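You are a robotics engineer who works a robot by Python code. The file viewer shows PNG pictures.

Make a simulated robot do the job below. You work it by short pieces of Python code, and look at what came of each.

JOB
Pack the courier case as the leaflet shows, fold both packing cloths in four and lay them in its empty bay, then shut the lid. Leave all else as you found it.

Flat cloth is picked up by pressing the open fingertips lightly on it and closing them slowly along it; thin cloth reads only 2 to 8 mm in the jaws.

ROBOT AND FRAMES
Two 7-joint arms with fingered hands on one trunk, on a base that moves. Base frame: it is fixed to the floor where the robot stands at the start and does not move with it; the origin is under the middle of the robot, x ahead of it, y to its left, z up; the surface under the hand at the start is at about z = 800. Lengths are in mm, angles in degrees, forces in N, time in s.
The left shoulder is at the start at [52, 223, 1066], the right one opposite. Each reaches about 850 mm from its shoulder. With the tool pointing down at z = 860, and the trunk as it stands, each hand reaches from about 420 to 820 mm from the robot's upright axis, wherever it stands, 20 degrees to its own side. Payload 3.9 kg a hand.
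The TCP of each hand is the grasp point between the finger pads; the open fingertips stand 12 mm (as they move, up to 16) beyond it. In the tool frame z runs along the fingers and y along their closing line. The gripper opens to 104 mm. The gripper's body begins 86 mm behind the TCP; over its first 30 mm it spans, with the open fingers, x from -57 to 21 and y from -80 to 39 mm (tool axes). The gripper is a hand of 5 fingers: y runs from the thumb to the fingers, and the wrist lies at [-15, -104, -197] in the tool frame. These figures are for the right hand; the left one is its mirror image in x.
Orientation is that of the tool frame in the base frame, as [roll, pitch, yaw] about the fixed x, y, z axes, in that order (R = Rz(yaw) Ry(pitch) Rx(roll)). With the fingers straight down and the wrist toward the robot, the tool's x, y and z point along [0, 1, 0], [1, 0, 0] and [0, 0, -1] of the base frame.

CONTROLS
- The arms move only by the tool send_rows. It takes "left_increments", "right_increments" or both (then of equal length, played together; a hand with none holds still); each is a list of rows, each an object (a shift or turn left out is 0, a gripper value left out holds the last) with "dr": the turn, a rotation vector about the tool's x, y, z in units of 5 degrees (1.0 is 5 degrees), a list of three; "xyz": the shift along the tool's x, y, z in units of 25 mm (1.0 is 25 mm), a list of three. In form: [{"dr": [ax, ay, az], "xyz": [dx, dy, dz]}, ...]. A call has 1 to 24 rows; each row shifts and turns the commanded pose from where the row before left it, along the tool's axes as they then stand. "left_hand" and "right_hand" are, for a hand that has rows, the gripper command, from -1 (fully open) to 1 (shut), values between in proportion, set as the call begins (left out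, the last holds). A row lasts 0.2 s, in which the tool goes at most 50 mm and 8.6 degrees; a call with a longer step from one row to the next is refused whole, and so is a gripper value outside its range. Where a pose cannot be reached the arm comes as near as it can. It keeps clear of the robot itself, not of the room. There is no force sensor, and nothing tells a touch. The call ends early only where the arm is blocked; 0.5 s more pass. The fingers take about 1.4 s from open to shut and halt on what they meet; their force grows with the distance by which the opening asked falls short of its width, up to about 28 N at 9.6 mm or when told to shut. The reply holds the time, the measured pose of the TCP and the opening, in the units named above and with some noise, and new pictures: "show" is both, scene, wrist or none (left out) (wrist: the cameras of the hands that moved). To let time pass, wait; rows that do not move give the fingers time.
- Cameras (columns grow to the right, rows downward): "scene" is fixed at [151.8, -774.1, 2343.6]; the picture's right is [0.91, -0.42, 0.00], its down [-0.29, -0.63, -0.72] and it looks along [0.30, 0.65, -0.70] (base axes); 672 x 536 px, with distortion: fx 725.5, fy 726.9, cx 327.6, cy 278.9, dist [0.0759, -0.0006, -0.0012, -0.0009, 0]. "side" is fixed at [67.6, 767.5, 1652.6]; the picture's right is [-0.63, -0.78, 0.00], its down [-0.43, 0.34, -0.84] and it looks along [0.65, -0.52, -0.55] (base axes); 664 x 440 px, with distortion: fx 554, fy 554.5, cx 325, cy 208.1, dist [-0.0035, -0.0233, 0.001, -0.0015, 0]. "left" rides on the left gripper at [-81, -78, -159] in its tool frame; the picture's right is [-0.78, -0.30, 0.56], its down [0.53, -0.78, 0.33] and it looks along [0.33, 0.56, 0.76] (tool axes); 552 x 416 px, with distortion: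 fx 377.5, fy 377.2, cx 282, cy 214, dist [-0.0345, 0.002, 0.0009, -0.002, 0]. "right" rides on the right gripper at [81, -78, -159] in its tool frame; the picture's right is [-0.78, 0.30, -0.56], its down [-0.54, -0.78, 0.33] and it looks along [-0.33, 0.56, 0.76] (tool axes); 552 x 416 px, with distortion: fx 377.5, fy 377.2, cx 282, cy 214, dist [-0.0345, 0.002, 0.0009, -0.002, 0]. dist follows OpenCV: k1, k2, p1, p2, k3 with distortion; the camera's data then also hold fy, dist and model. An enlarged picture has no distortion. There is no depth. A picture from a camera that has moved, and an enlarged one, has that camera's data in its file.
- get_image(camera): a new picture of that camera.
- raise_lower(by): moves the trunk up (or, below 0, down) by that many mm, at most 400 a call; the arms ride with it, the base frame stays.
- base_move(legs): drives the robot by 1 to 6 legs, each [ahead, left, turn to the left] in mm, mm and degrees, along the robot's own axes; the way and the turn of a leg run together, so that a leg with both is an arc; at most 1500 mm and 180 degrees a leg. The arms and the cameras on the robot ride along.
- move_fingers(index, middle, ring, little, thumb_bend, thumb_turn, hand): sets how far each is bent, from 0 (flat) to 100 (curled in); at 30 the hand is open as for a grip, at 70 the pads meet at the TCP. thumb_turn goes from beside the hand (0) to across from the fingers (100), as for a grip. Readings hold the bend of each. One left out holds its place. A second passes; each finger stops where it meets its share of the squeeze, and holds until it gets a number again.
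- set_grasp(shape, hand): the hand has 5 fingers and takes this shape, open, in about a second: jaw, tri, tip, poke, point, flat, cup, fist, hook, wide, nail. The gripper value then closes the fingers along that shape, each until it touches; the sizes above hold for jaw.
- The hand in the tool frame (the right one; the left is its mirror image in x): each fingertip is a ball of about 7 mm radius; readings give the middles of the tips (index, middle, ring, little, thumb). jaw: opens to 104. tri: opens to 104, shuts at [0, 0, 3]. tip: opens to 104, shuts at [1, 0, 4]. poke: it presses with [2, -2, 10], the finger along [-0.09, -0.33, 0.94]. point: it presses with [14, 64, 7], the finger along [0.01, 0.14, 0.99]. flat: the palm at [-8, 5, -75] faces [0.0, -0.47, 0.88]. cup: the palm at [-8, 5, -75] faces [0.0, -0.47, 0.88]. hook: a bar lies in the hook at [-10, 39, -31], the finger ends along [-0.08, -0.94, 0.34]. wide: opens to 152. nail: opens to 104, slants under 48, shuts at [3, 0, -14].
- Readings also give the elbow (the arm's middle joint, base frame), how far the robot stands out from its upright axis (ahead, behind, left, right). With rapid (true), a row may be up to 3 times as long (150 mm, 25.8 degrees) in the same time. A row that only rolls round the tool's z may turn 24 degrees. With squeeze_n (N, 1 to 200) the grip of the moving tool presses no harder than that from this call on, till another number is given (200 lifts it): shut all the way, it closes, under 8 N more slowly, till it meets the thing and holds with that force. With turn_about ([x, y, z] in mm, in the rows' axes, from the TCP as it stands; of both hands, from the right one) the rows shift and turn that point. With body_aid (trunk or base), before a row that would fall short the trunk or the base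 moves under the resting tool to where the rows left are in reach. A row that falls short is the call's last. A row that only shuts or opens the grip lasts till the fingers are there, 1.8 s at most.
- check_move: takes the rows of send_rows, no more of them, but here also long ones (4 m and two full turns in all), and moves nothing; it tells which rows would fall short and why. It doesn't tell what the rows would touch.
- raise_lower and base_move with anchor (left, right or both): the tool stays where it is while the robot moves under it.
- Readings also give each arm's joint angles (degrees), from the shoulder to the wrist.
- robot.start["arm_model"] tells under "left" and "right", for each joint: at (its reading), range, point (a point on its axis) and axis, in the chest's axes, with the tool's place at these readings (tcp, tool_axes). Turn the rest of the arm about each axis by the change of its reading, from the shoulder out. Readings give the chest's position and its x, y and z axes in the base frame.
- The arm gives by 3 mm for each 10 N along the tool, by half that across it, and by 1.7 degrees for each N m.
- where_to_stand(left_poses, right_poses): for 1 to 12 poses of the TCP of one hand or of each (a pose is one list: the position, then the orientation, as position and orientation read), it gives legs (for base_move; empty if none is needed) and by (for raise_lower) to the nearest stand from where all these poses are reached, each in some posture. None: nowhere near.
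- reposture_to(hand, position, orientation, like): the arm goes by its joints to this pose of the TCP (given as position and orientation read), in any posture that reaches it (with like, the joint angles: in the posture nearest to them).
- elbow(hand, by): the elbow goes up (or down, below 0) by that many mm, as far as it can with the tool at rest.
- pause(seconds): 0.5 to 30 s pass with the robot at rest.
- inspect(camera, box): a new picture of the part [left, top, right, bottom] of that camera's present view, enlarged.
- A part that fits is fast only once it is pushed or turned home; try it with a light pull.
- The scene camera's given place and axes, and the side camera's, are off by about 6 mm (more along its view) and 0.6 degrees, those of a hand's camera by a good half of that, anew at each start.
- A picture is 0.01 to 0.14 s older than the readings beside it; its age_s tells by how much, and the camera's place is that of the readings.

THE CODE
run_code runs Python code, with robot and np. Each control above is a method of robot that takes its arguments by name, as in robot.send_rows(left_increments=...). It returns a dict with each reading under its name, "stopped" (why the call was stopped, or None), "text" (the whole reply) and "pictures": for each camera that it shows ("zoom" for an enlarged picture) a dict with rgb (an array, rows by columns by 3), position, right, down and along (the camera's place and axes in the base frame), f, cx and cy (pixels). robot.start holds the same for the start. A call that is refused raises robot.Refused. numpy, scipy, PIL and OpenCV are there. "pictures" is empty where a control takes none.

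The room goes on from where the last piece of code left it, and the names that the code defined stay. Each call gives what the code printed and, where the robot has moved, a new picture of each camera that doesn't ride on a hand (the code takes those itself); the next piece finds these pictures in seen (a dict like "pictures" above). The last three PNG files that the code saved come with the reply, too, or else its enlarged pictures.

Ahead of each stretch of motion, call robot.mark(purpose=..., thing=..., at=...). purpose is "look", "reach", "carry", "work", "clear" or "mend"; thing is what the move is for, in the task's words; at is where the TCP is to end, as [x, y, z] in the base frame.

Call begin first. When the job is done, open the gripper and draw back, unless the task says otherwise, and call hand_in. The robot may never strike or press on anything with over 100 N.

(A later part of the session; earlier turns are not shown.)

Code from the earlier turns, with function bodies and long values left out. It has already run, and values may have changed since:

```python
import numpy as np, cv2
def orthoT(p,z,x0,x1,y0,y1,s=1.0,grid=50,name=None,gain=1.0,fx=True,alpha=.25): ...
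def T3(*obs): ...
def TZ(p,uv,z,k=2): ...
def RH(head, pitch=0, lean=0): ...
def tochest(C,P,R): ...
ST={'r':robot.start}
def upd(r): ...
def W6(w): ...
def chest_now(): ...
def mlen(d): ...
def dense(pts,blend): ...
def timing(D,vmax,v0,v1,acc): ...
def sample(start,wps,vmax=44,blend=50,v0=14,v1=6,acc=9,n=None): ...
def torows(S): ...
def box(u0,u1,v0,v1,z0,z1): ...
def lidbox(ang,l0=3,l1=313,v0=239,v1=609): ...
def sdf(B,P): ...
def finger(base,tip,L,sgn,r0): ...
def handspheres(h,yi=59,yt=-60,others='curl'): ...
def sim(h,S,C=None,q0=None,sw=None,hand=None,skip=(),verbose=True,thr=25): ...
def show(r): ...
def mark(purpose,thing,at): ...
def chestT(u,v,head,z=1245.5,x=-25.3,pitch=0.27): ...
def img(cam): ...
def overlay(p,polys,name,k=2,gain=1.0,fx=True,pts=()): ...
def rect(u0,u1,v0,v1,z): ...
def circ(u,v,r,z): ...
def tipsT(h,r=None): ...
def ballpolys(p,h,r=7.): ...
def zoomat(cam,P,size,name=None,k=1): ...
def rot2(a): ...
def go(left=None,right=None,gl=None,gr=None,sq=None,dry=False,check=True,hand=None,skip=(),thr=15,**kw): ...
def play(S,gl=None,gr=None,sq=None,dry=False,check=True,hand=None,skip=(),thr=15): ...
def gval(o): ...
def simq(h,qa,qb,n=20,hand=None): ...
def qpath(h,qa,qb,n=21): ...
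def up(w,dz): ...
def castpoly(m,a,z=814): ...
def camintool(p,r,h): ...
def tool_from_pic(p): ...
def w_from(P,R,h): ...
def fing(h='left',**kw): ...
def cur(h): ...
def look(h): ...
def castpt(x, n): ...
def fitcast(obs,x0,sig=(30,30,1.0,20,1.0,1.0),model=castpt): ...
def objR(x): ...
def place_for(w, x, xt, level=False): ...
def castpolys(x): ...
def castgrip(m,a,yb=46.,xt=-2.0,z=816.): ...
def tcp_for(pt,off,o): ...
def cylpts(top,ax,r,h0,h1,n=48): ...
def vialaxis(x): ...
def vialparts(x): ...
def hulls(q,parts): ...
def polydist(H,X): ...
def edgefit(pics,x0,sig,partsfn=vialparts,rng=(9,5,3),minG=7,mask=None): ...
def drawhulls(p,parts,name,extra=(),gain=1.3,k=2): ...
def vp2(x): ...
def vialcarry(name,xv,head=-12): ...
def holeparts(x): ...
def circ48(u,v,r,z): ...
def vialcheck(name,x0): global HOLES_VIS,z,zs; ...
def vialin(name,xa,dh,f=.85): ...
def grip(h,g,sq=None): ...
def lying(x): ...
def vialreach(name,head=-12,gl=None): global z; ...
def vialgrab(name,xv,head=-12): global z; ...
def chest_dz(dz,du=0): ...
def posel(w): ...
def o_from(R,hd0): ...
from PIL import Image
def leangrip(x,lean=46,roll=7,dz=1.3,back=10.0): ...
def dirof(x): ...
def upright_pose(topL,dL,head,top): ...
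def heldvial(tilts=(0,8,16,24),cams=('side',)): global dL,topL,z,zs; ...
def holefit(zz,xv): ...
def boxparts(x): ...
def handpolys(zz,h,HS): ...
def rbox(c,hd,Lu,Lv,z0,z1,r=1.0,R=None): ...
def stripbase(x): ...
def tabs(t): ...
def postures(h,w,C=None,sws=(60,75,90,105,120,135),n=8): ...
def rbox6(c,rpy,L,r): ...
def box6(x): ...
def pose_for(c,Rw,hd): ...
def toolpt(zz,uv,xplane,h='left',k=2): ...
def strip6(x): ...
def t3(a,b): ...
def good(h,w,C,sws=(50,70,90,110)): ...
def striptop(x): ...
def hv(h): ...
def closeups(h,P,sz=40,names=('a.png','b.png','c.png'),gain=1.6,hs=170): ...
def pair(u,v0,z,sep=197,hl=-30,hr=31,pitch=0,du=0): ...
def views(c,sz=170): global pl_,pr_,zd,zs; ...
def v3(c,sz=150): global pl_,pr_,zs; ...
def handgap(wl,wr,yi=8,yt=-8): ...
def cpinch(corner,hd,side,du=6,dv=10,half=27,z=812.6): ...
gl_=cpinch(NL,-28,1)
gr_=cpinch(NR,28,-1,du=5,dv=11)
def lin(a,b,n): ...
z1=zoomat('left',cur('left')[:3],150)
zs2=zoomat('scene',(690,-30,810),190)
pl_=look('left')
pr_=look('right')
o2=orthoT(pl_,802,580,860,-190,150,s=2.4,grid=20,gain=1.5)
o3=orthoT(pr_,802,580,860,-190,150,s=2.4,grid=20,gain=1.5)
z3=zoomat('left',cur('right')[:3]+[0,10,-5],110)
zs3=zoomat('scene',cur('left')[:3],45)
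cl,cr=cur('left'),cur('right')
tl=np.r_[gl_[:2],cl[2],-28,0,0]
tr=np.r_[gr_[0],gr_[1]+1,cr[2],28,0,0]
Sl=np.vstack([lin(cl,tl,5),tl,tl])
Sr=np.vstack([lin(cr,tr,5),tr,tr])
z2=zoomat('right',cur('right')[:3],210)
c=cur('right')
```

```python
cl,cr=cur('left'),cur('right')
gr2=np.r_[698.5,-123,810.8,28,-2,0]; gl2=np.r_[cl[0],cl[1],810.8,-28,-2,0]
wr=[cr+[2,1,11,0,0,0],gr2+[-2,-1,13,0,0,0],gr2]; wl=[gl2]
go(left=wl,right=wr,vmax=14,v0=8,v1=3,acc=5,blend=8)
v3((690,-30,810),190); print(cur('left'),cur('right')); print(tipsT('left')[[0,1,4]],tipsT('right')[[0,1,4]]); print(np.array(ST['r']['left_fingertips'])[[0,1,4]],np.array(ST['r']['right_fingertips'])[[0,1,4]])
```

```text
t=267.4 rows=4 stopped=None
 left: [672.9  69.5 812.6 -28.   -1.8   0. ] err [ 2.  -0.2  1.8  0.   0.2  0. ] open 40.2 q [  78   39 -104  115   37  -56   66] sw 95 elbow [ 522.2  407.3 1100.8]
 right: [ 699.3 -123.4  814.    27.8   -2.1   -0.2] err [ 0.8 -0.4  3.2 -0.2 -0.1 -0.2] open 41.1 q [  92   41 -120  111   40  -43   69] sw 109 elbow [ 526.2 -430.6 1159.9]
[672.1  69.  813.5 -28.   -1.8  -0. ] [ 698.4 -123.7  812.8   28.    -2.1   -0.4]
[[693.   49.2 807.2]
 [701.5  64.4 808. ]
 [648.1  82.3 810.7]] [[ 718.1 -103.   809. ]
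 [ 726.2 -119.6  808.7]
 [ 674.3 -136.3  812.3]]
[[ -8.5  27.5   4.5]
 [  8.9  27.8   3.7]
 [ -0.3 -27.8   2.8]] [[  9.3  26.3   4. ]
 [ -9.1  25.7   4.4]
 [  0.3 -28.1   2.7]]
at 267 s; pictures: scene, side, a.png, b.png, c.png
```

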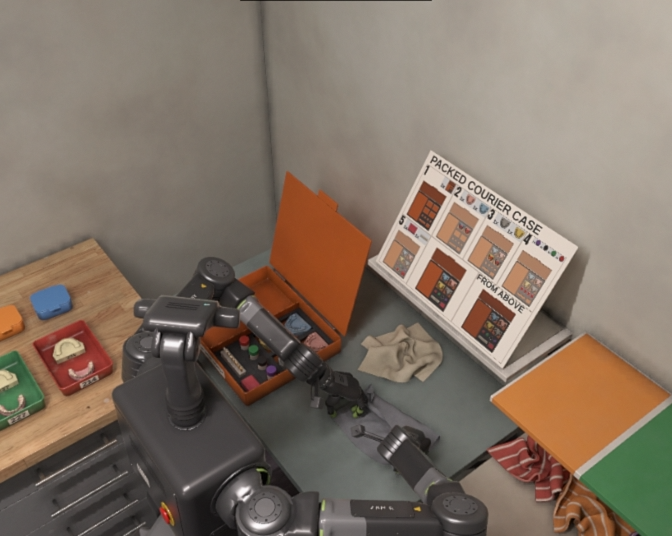

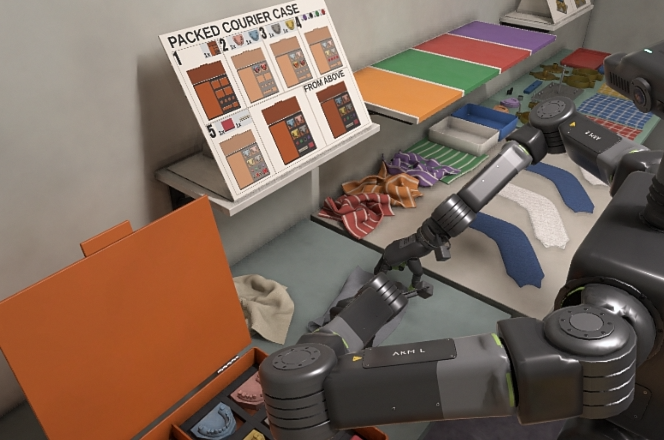

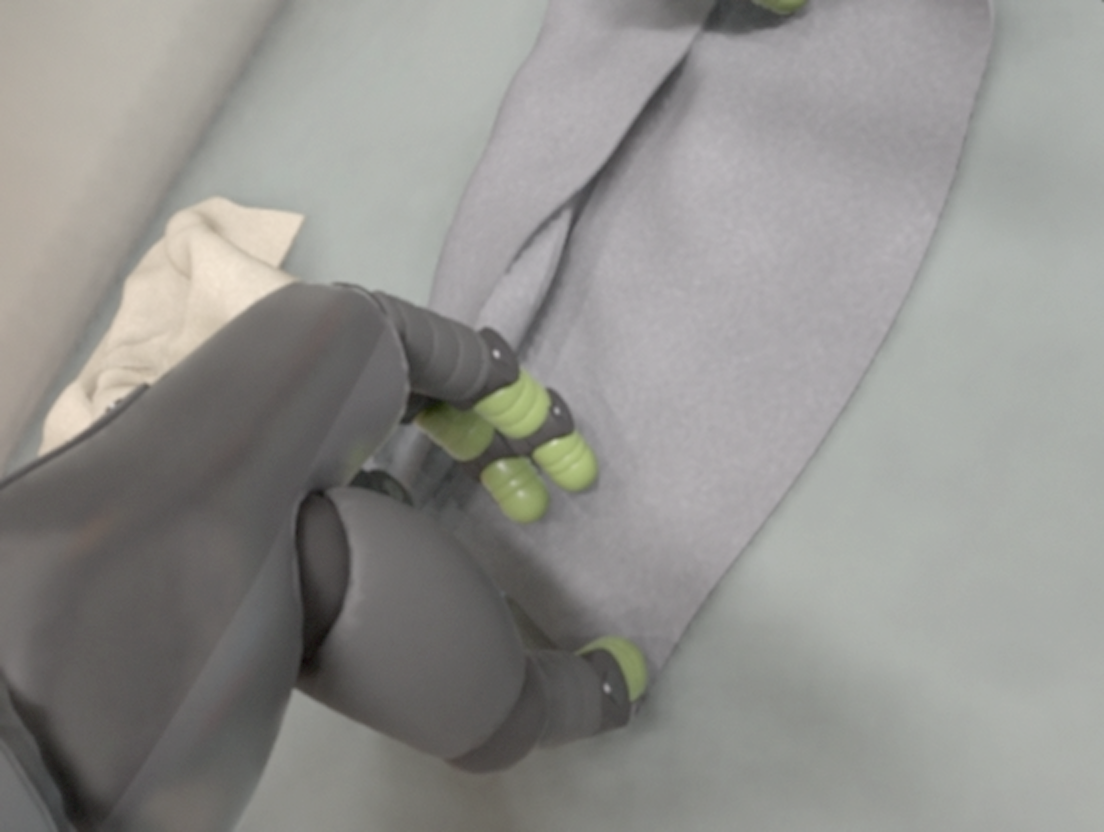

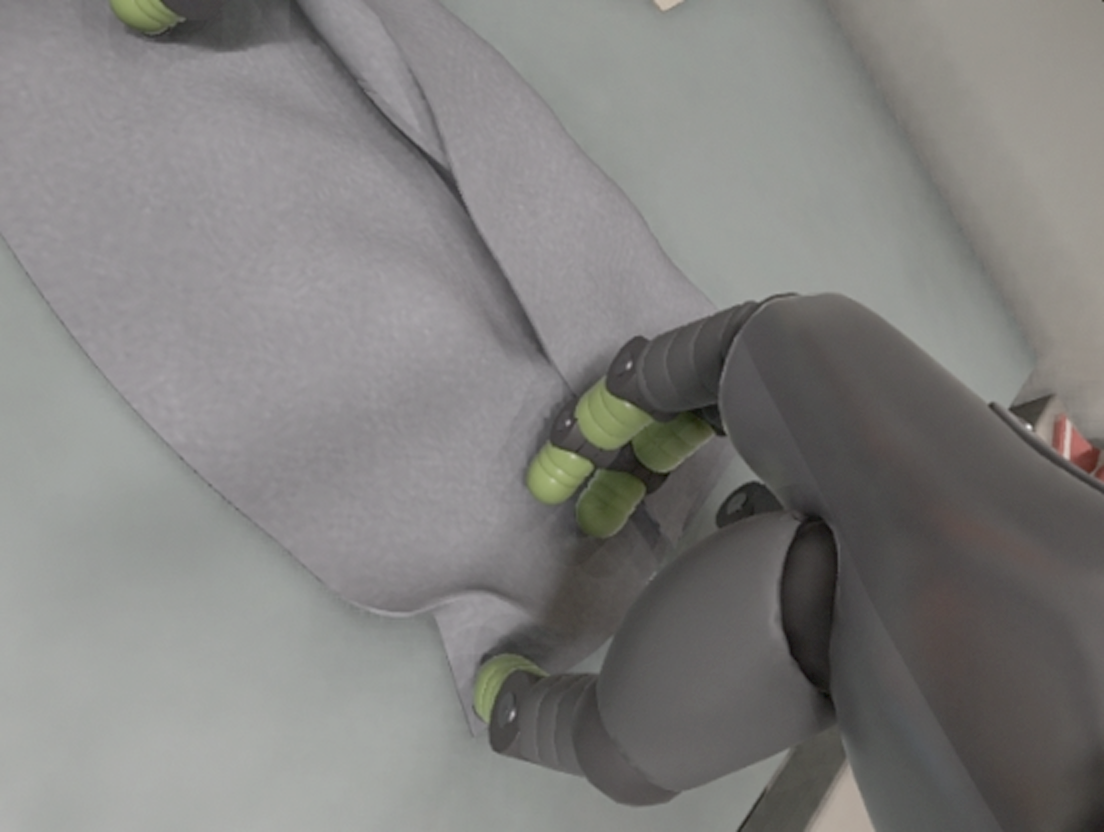

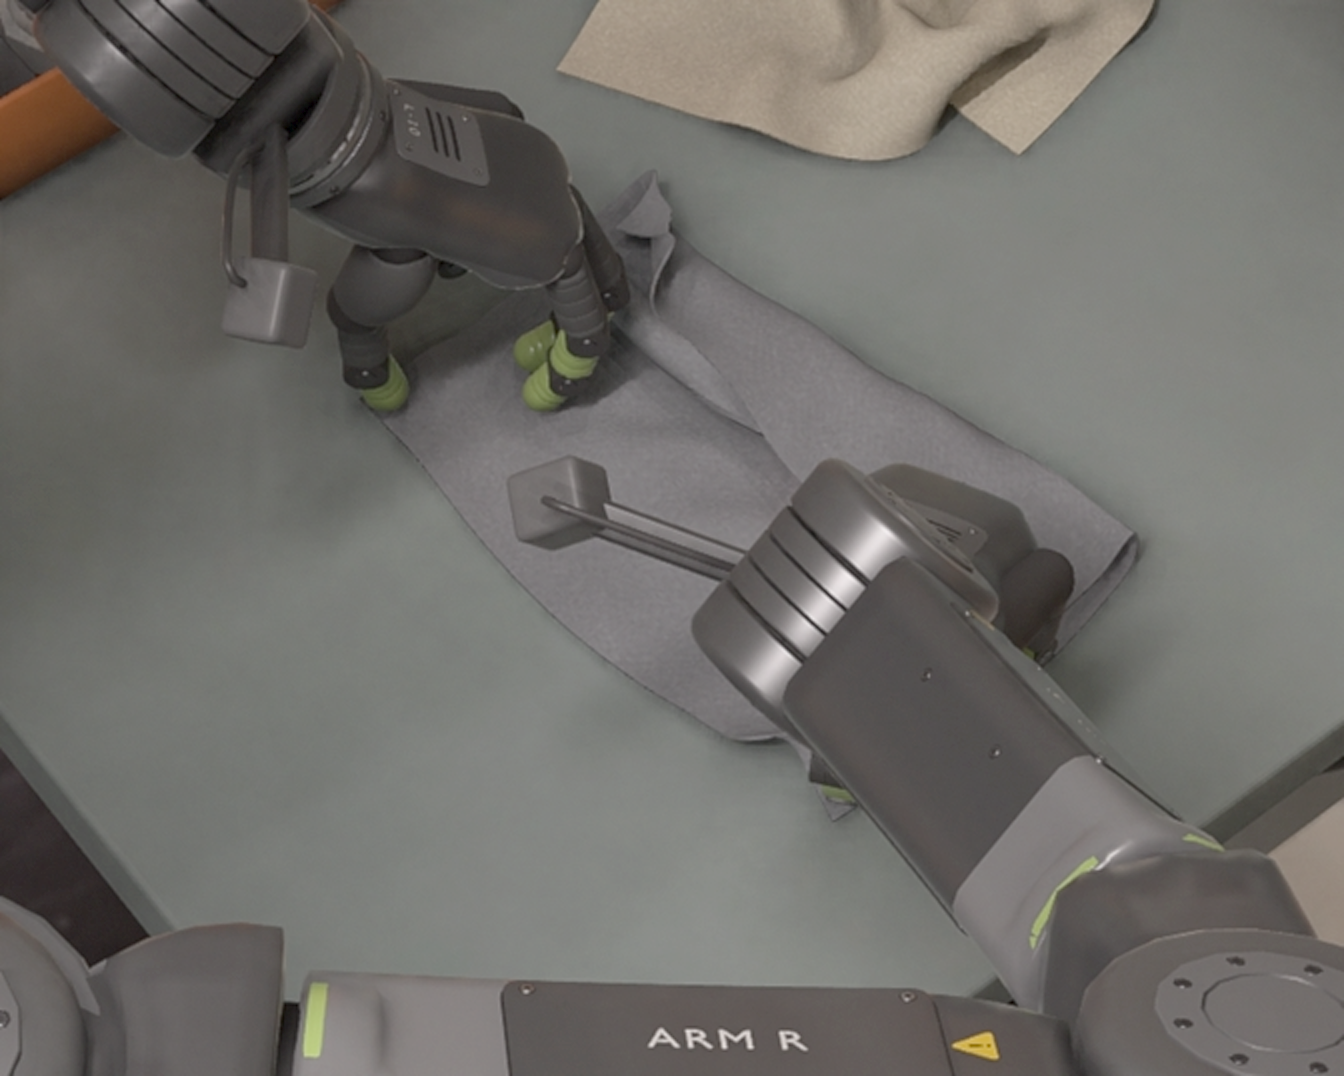

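```python
cl,cr=cur('left'),cur('right')
d=np.array([0,0,-.8,0,1.2,0])
play({'left':lin(cl,cl+d,1),'right':lin(cr,cr+d+[0,0,-.3,0,.2,0],1)})
print(tipsT('left')[[0,1,4]],tipsT('right')[[0,1,4]])
cl,cr=cur('left'),cur('right')
Sl=lin(cl,cl+[0,-8,0,0,0,0],8); Sr=lin(cr,cr+[0,8,0,0,0,0],8)
play({'left':Sl,'right':Sr},gl=1,gr=1,sq=7)
print(np.array(ST['r']['left_fingertips'])[[0,1,4]],np.array(ST['r']['right_fingertips'])[[0,1,4]])
import time; time.sleep(.5)
z1=zoomat('left',cur('left')[:3],220); drawhulls(z1,[],'a.png',gain=1.6)
z2=zoomat('right',cur('right')[:3],220); drawhulls(z2,[],'b.png',gain=1.6)
zs=zoomat('scene',(690,-30,810),150); drawhulls(zs,[],'c.png',gain=1.5)
```

```text
t=268.2 rows=1 stopped=None
 left: [672.6  69.7 812.5 -28.2  -0.8   0. ] err [ 0.5  0.7 -0.2 -0.2 -0.2  0. ] open 37.8 q [  78   40 -104  115   35  -55   66] sw 95 elbow [ 519.   412.7 1103. ]
 right: [ 699.5 -123.   813.8   27.9   -0.2   -0.3] err [ 1.1  0.7  2.1 -0.1  0.5  0.1] open 38.5 q [  90   42 -119  112   37  -43   71] sw 108 elbow [ 521.1 -437.6 1155.1]
[[692.9  50.  807.3]
 [701.2  64.4 808.4]
 [647.9  82.6 810.1]] [[ 718.  -103.2  810.3]
 [ 727.5 -118.7  810.1]
 [ 674.5 -135.9  811.2]]
t=270.4 rows=8 stopped=None
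 left: [671.6  61.7 813.3 -28.   -0.6   0. ] err [-1.   0.   0.8  0.2  0.2 -0. ] open 0.2 q [  77   39 -103  115   34  -56   67] sw 95 elbow [ 522.   408.2 1097.8]
 right: [ 699.8 -115.1  812.9   28.1   -0.5   -0.4] err [ 0.3 -0.1 -0.9  0.2 -0.3 -0.1] open 0.0 q [  90   40 -118  112   37  -44   71] sw 108 elbow [ 530.  -429.1 1153.1]
[[-10.    2.    4.2]
 [  8.9   5.5   3.9]
 [  0.3  -8.6   4.2]] [[  9.1   3.8   5. ]
 [ -8.6   5.7   4.9]
 [  0.  -10.9   3.8]]
at 270 s; pictures: scene, side, a.png, b.png, c.png
```

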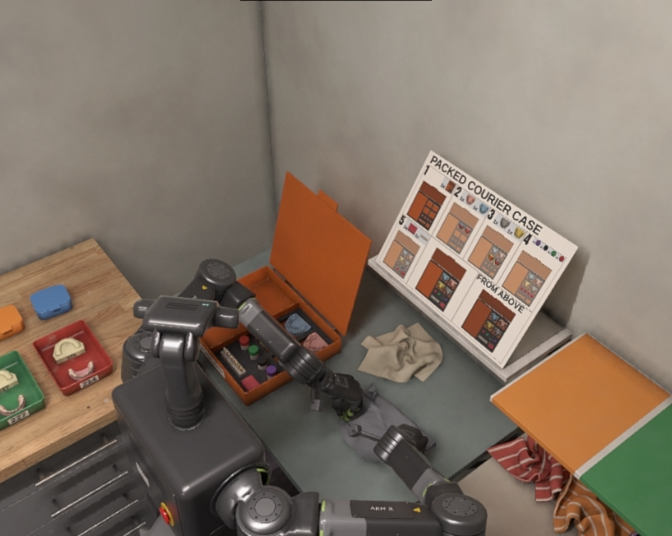

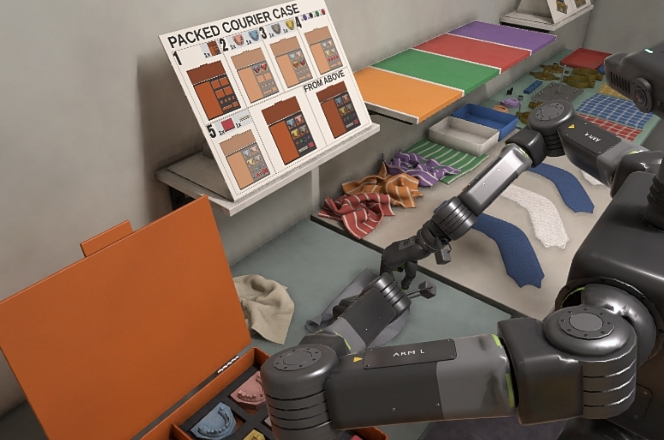

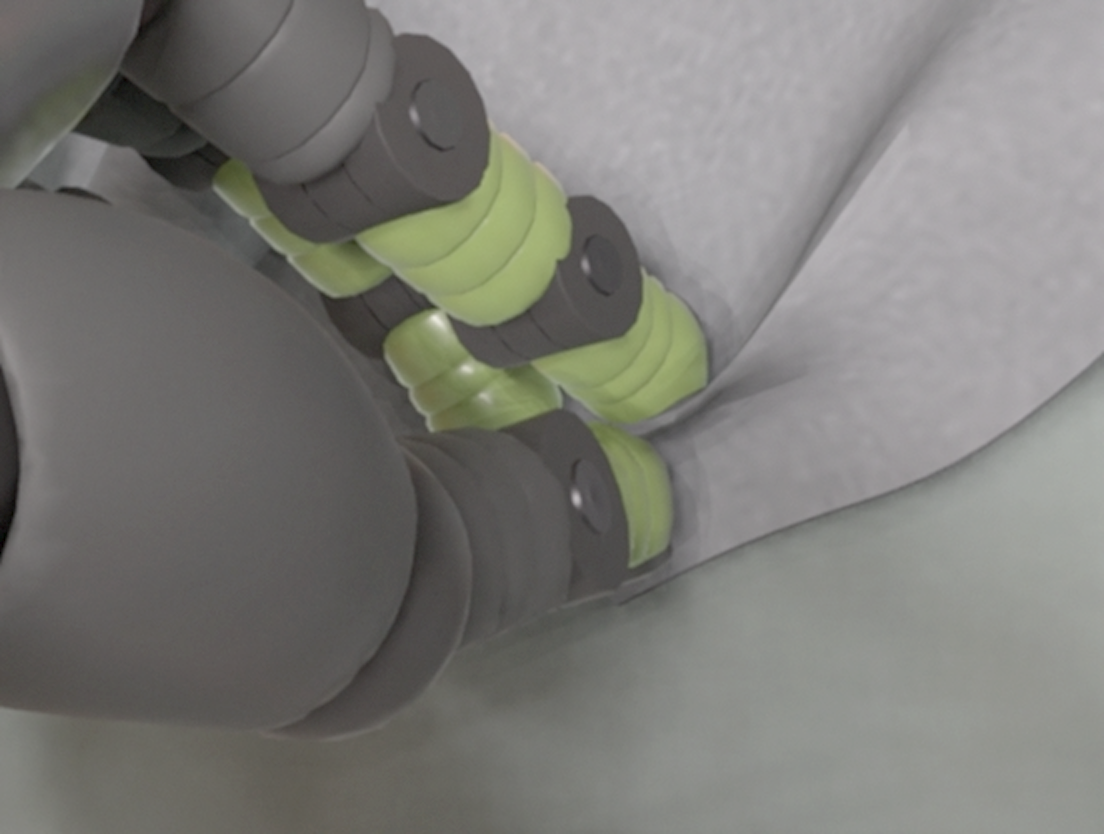

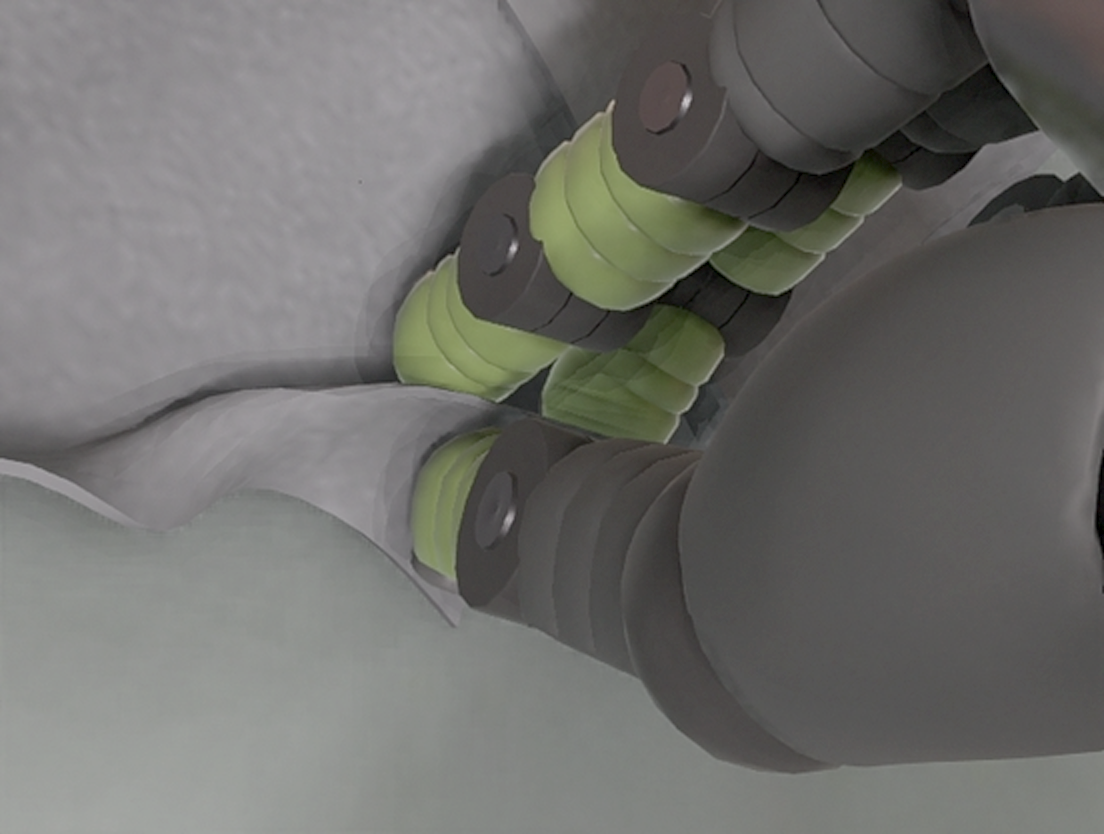

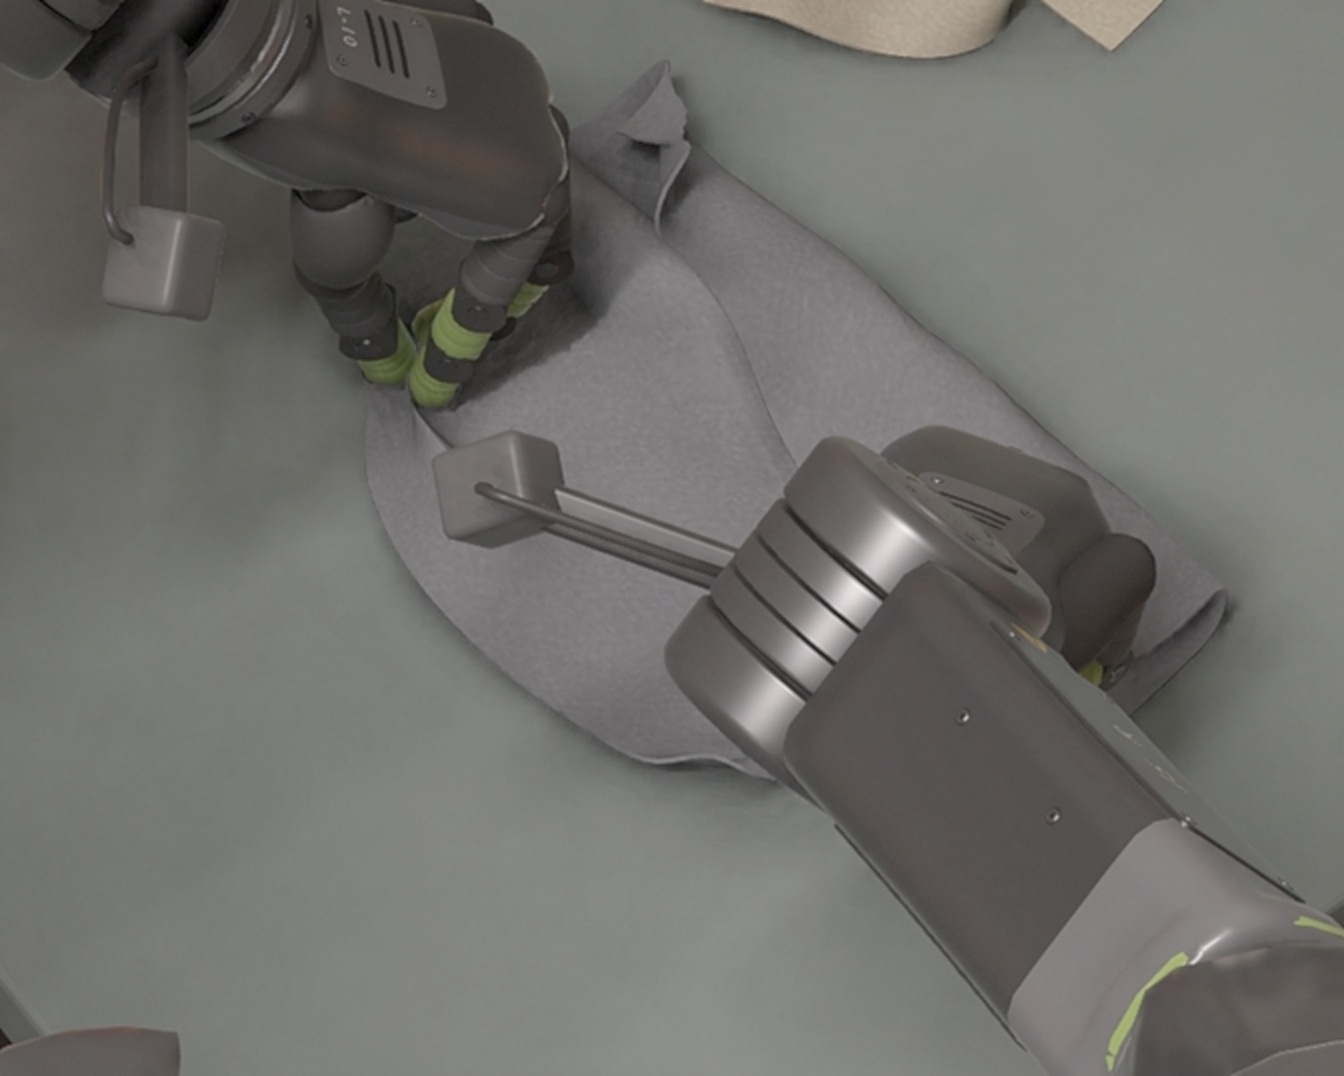

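```python
def P2(u,z,v0=-15,sep=178,pitch=0,du=0): return pair(u,v0,z,sep=sep,hl=-28,hr=28,pitch=pitch,du=du)
def go2(pts,**kw):
    L=[p[0] for p in pts]; R=[p[1] for p in pts]; return go(left=L,right=R,**kw)
HS2={h:handspheres(h,8,-8,'tri') for h in ('left','right')}
pts=[P2(690,870,v0=-25,du=-16),P2(690,970,v0=-18),P2(665,1052)]
go2(pts,dry=True,vmax=34,v0=8,hand=HS2,skip=('table',))
mark('work','grey packing cloth, first fold',pts[-1][0])
go2(pts,vmax=34,v0=8,acc=7)
time.sleep(.6)
views((670,-15,930),260); print(np.array(ST['r']['left_fingertips'])[[0,1,4]],np.array(ST['r']['right_fingertips'])[[0,1,4]])
```

```text
left n=10 margin(20, 'j4', 10) fails[] q_end [106  45 -91 124  74 -69  56] {}
right n=10 margin(20, 'j4', 8) fails[] q_end [ 124   45 -111  124   78  -57   58] {}
every row is in reach
left fingertips at the last pose, as now bent (base frame): [[635.0, 202.0, 1043.0], [645.0, 218.0, 1043.0], [637.0, 236.0, 1105.0], [640.0, 248.0, 1112.0], [628.0, 215.0, 1044.0]]
right fingertips at the last pose, as now bent (base frame): [[669.0, 45.0, 1045.0], [683.0, 34.0, 1044.0], [683.0, 14.0, 1107.0], [690.0, 4.0, 1114.0], [664.0, 30.0, 1045.0]]
t=273.1 rows=11 stopped=None
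 left: [ 667.1   73.9 1048.3  -28.1   -0.3   -0.1] err [ 2.1 -0.1 -3.7 -0.1 -0.3 -0.1] open 0.2 q [106  44 -91 123  73 -70  56] sw 94 elbow [ 507.6  429.9 1232. ]
 right: [ 665.3 -104.5 1050.6   27.8   -0.2   -0.1] err [ 0.3 -0.5 -1.4 -0.2 -0.2 -0.1] open 0.0 q [ 123   45 -109  125   78  -58   58] sw 107 elbow [ 480.3 -449.3 1290.7]
[[-8.5  1.4  3.5]
 [ 9.   5.4  3.6]
 [ 0.3 -8.6  4.2]] [[ 10.    2.7   4.1]
 [ -8.6   5.7   4.9]
 [  0.  -10.9   3.8]]
at 275 s; pictures: scene, side, a.png, b.png, c.png
```

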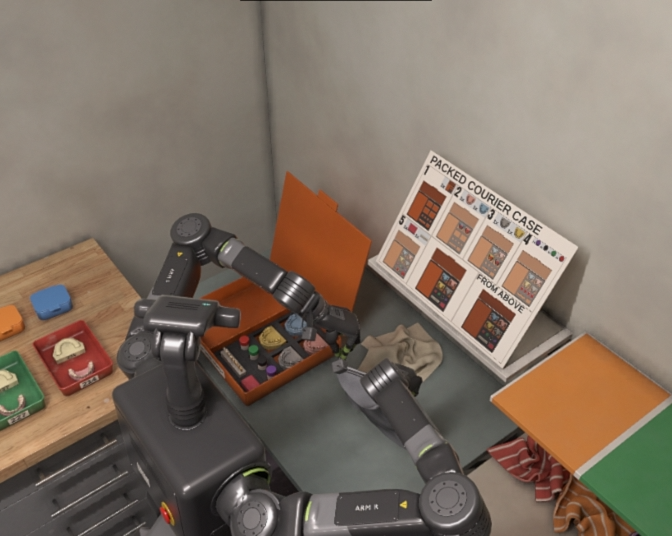

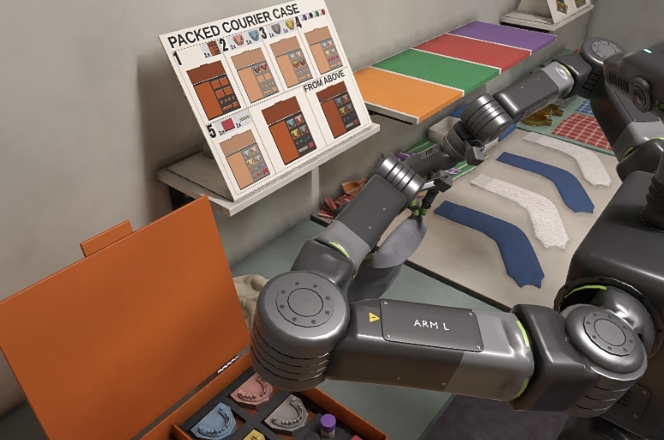

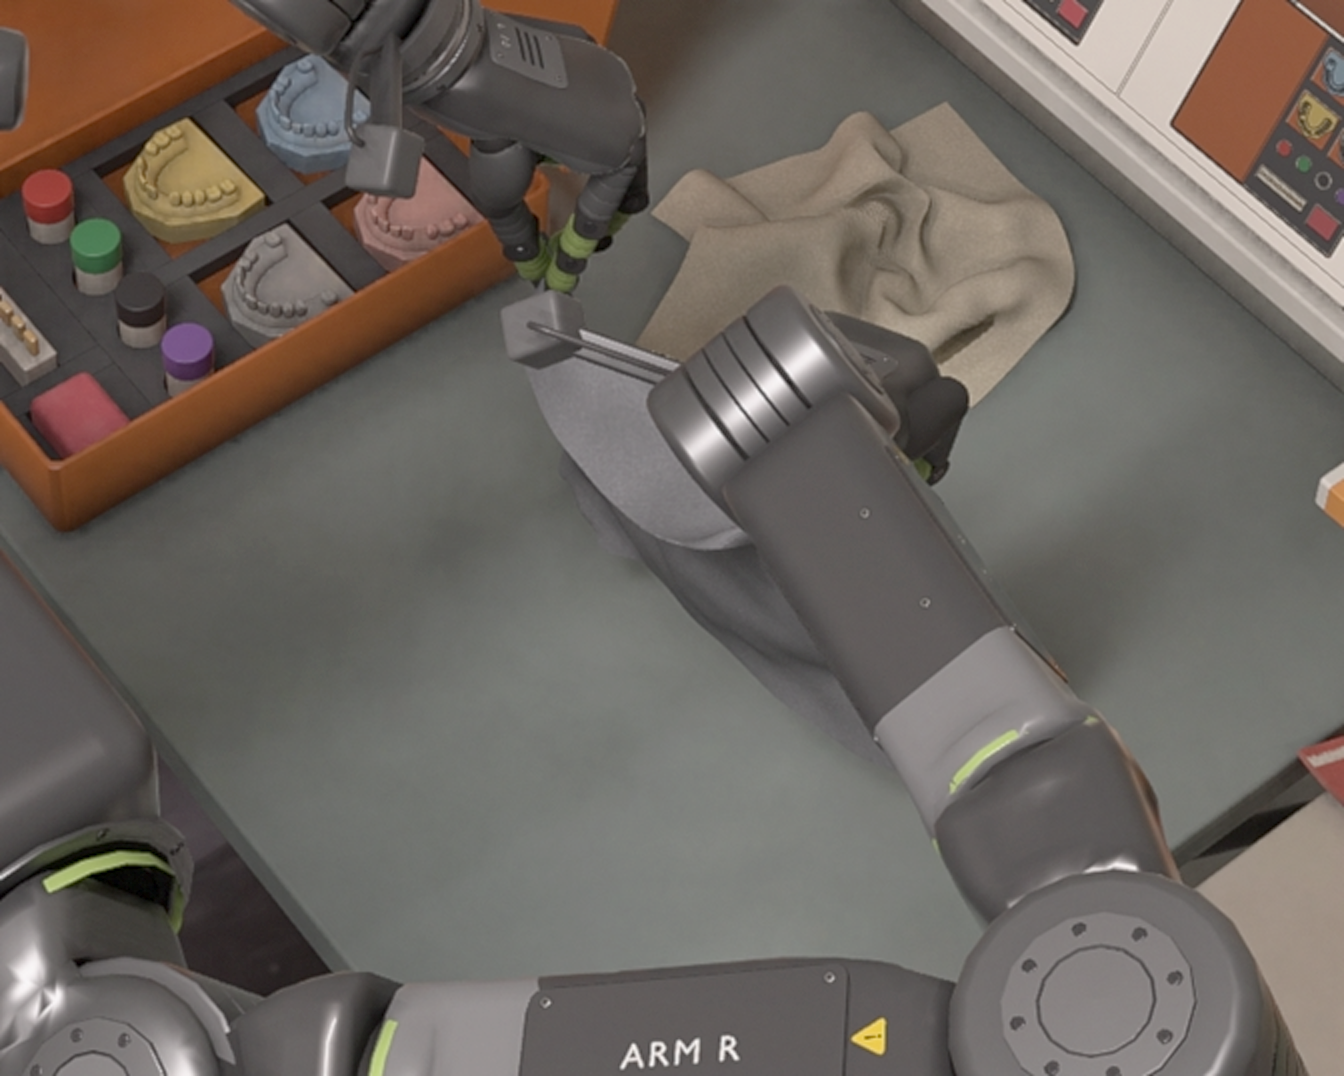

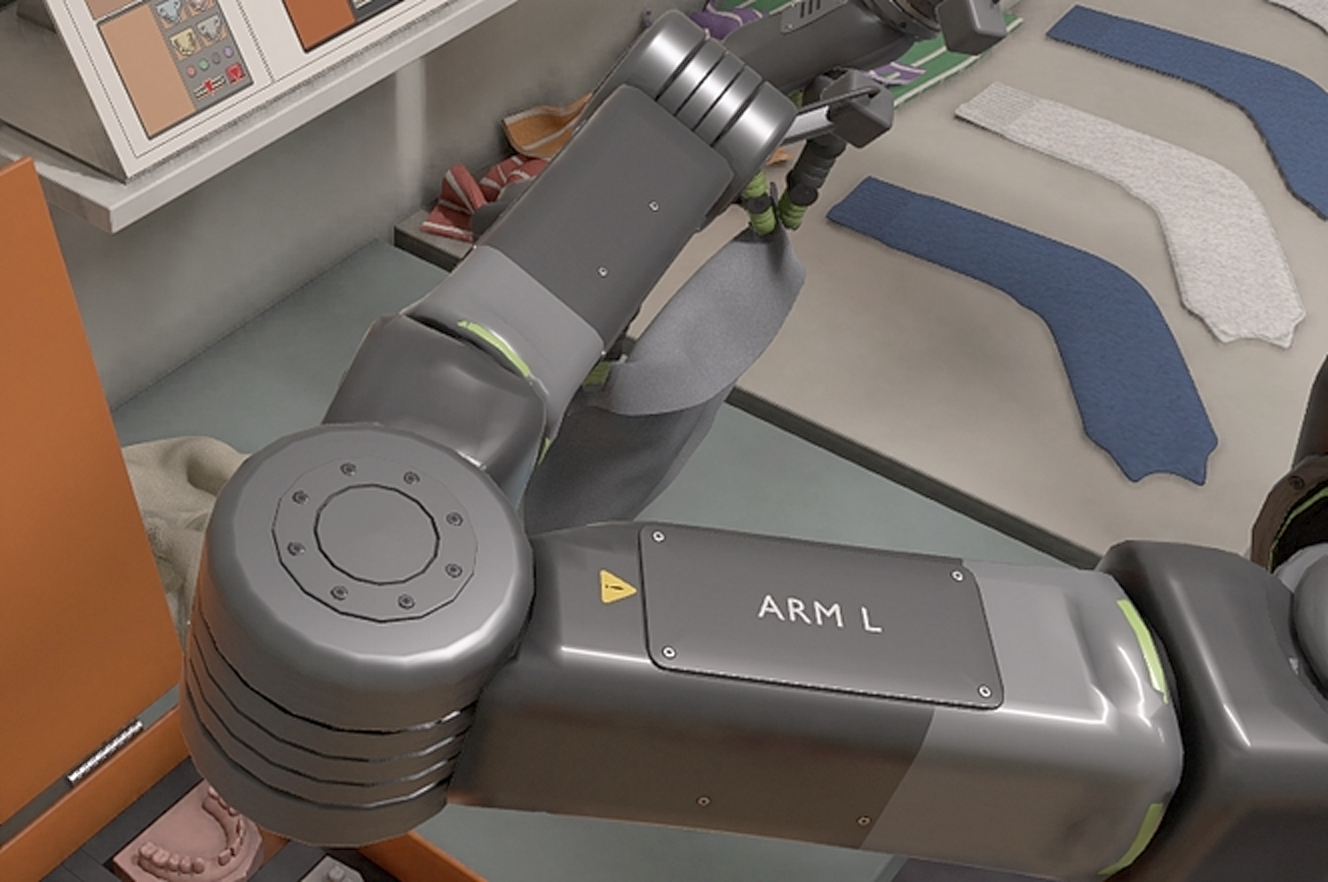

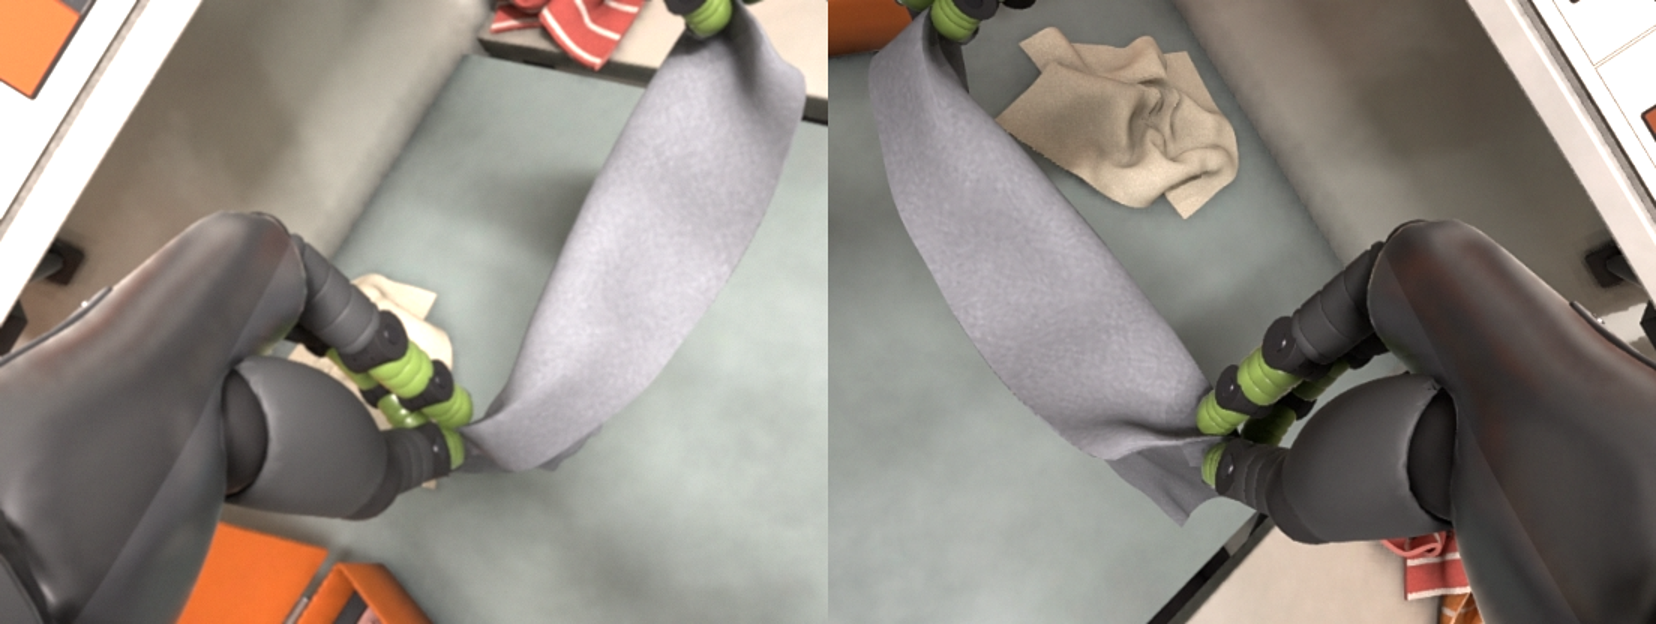

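```python
zs=zoomat('scene',(665,-10,850),140); drawhulls(zs,[],'a.png',gain=2.2)
z2=zoomat('right',(660,-110,840),170); drawhulls(z2,[],'b.png',gain=1.8)
z1=zoomat('left',(660,70,840),170); drawhulls(z1,[],'c.png',gain=1.8)
```

```text
at 275 s; pictures: a.png, b.png, c.png
```

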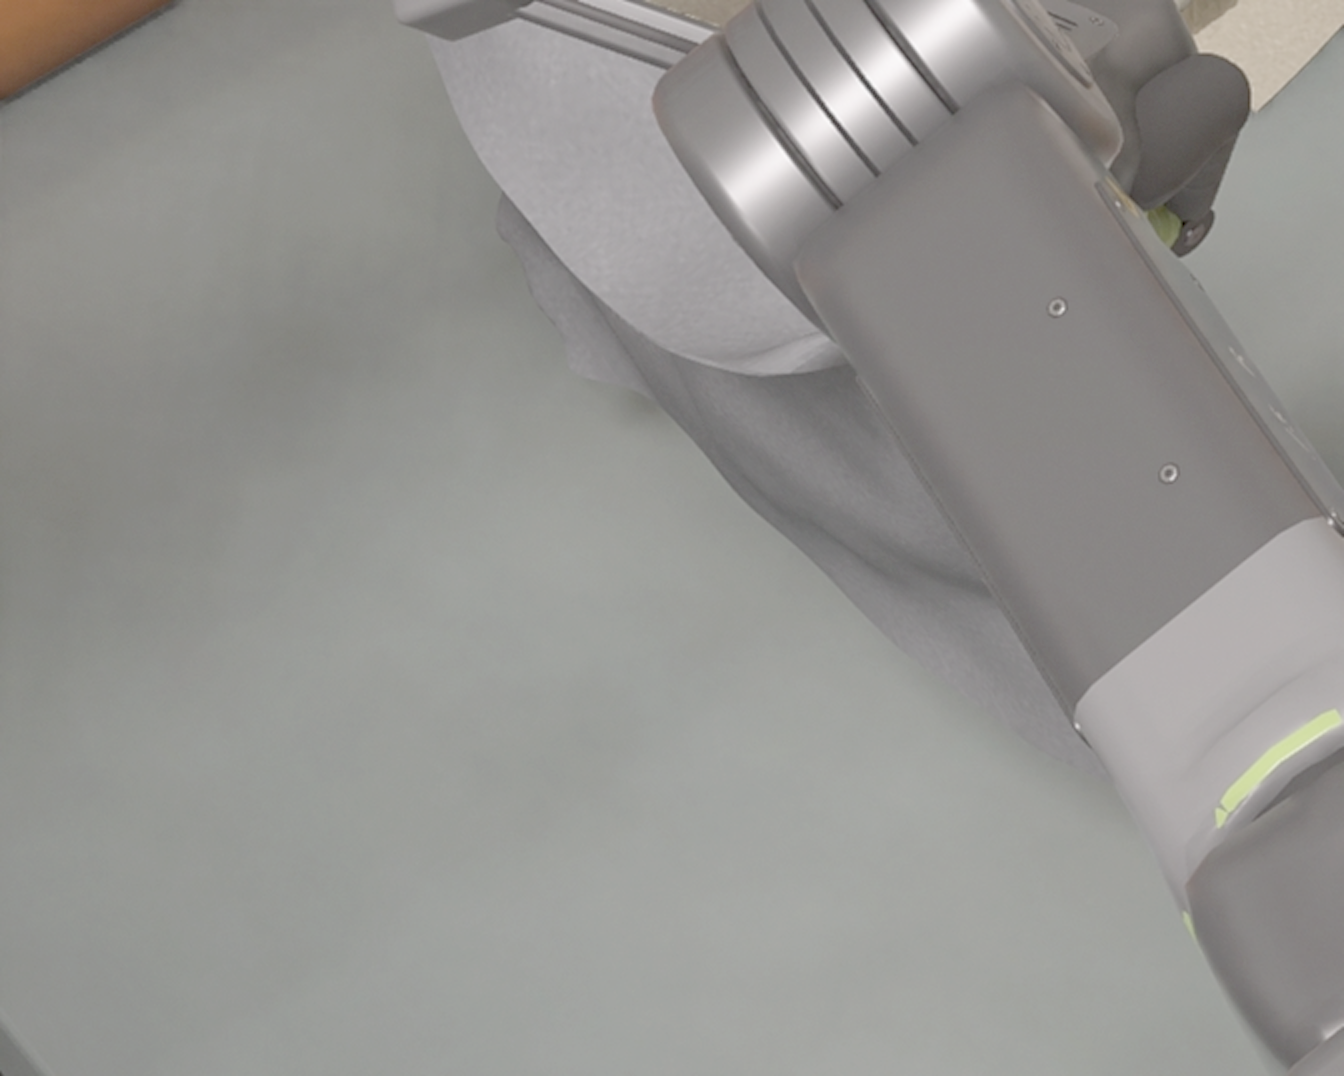

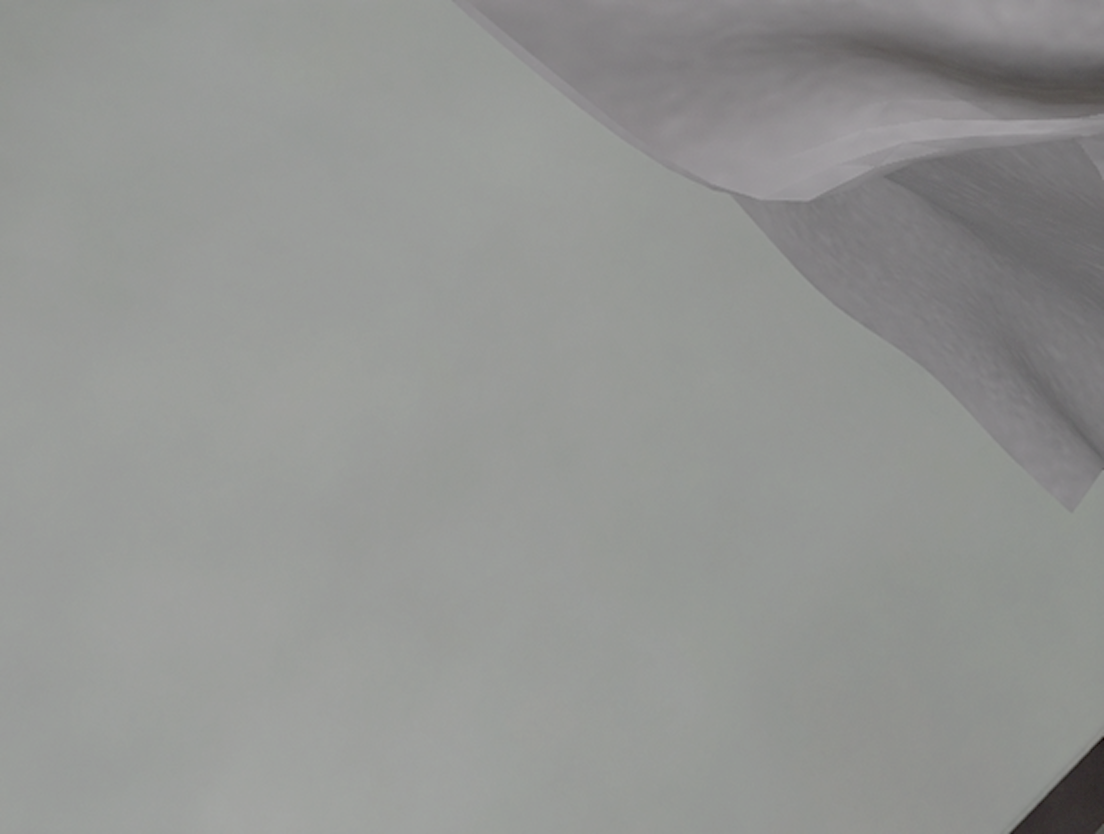

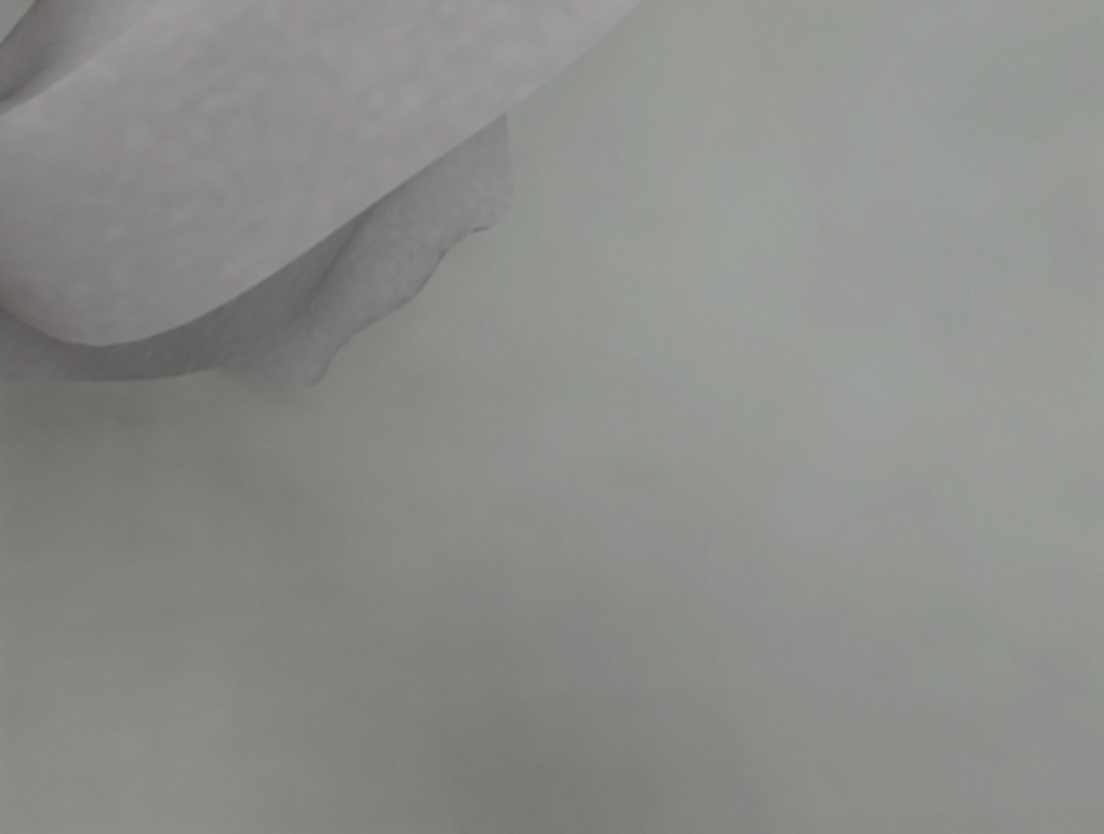

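```python
print('BL',T3((zs,(500,228),2),(z1,(312,385),2)))
print('B kink',T3((zs,(572,372),2),(z1,(512,205),2)))
for z in (825,835,845,855): print(z,'BR',TZ(z2,(1072,512),z), 'hem', TZ(zs,(900,650),z), TZ(zs,(1060,755),z))
# top fold line and hem by two hand cameras
o1=orthoT(pl_,1030,590,730,-130,100,s=3.5,grid=20,gain=1.5); o2=orthoT(pr_,1030,590,730,-130,100,s=3.5,grid=20,gain=1.5)
o3=orthoT(pl_,1010,590,730,-130,100,s=3.5,grid=20,gain=1.5); o4=orthoT(pr_,1010,590,730,-130,100,s=3.5,grid=20,gain=1.5)
Image.fromarray(np.vstack([np.hstack([o1,o2]),np.hstack([o3,o4])])).save('a.png')
```

```text
BL (array([680.8,  83.7, 870.3]), [[-1.2, 0.7], [-1.9, -2.0]])
B kink (array([677.4,  47.3, 850.8]), [[-0.0, 0.0], [-0.0, -0.0]])
825 BR [ 722.  -175.9  825. ] hem [702.8 -56.5 825. ] [ 715.  -104.5  825. ]
835 BR [ 717.8 -173.   835. ] hem [698.1 -61.3 835. ] [ 710.2 -109.   835. ]
845 BR [ 713.6 -170.1  845. ] hem [693.4 -66.1 845. ] [ 705.4 -113.5  845. ]
855 BR [ 709.4 -167.2  855. ] hem [688.7 -70.9 855. ] [ 700.6 -118.   855. ]
at 275 s; pictures: a.png
```

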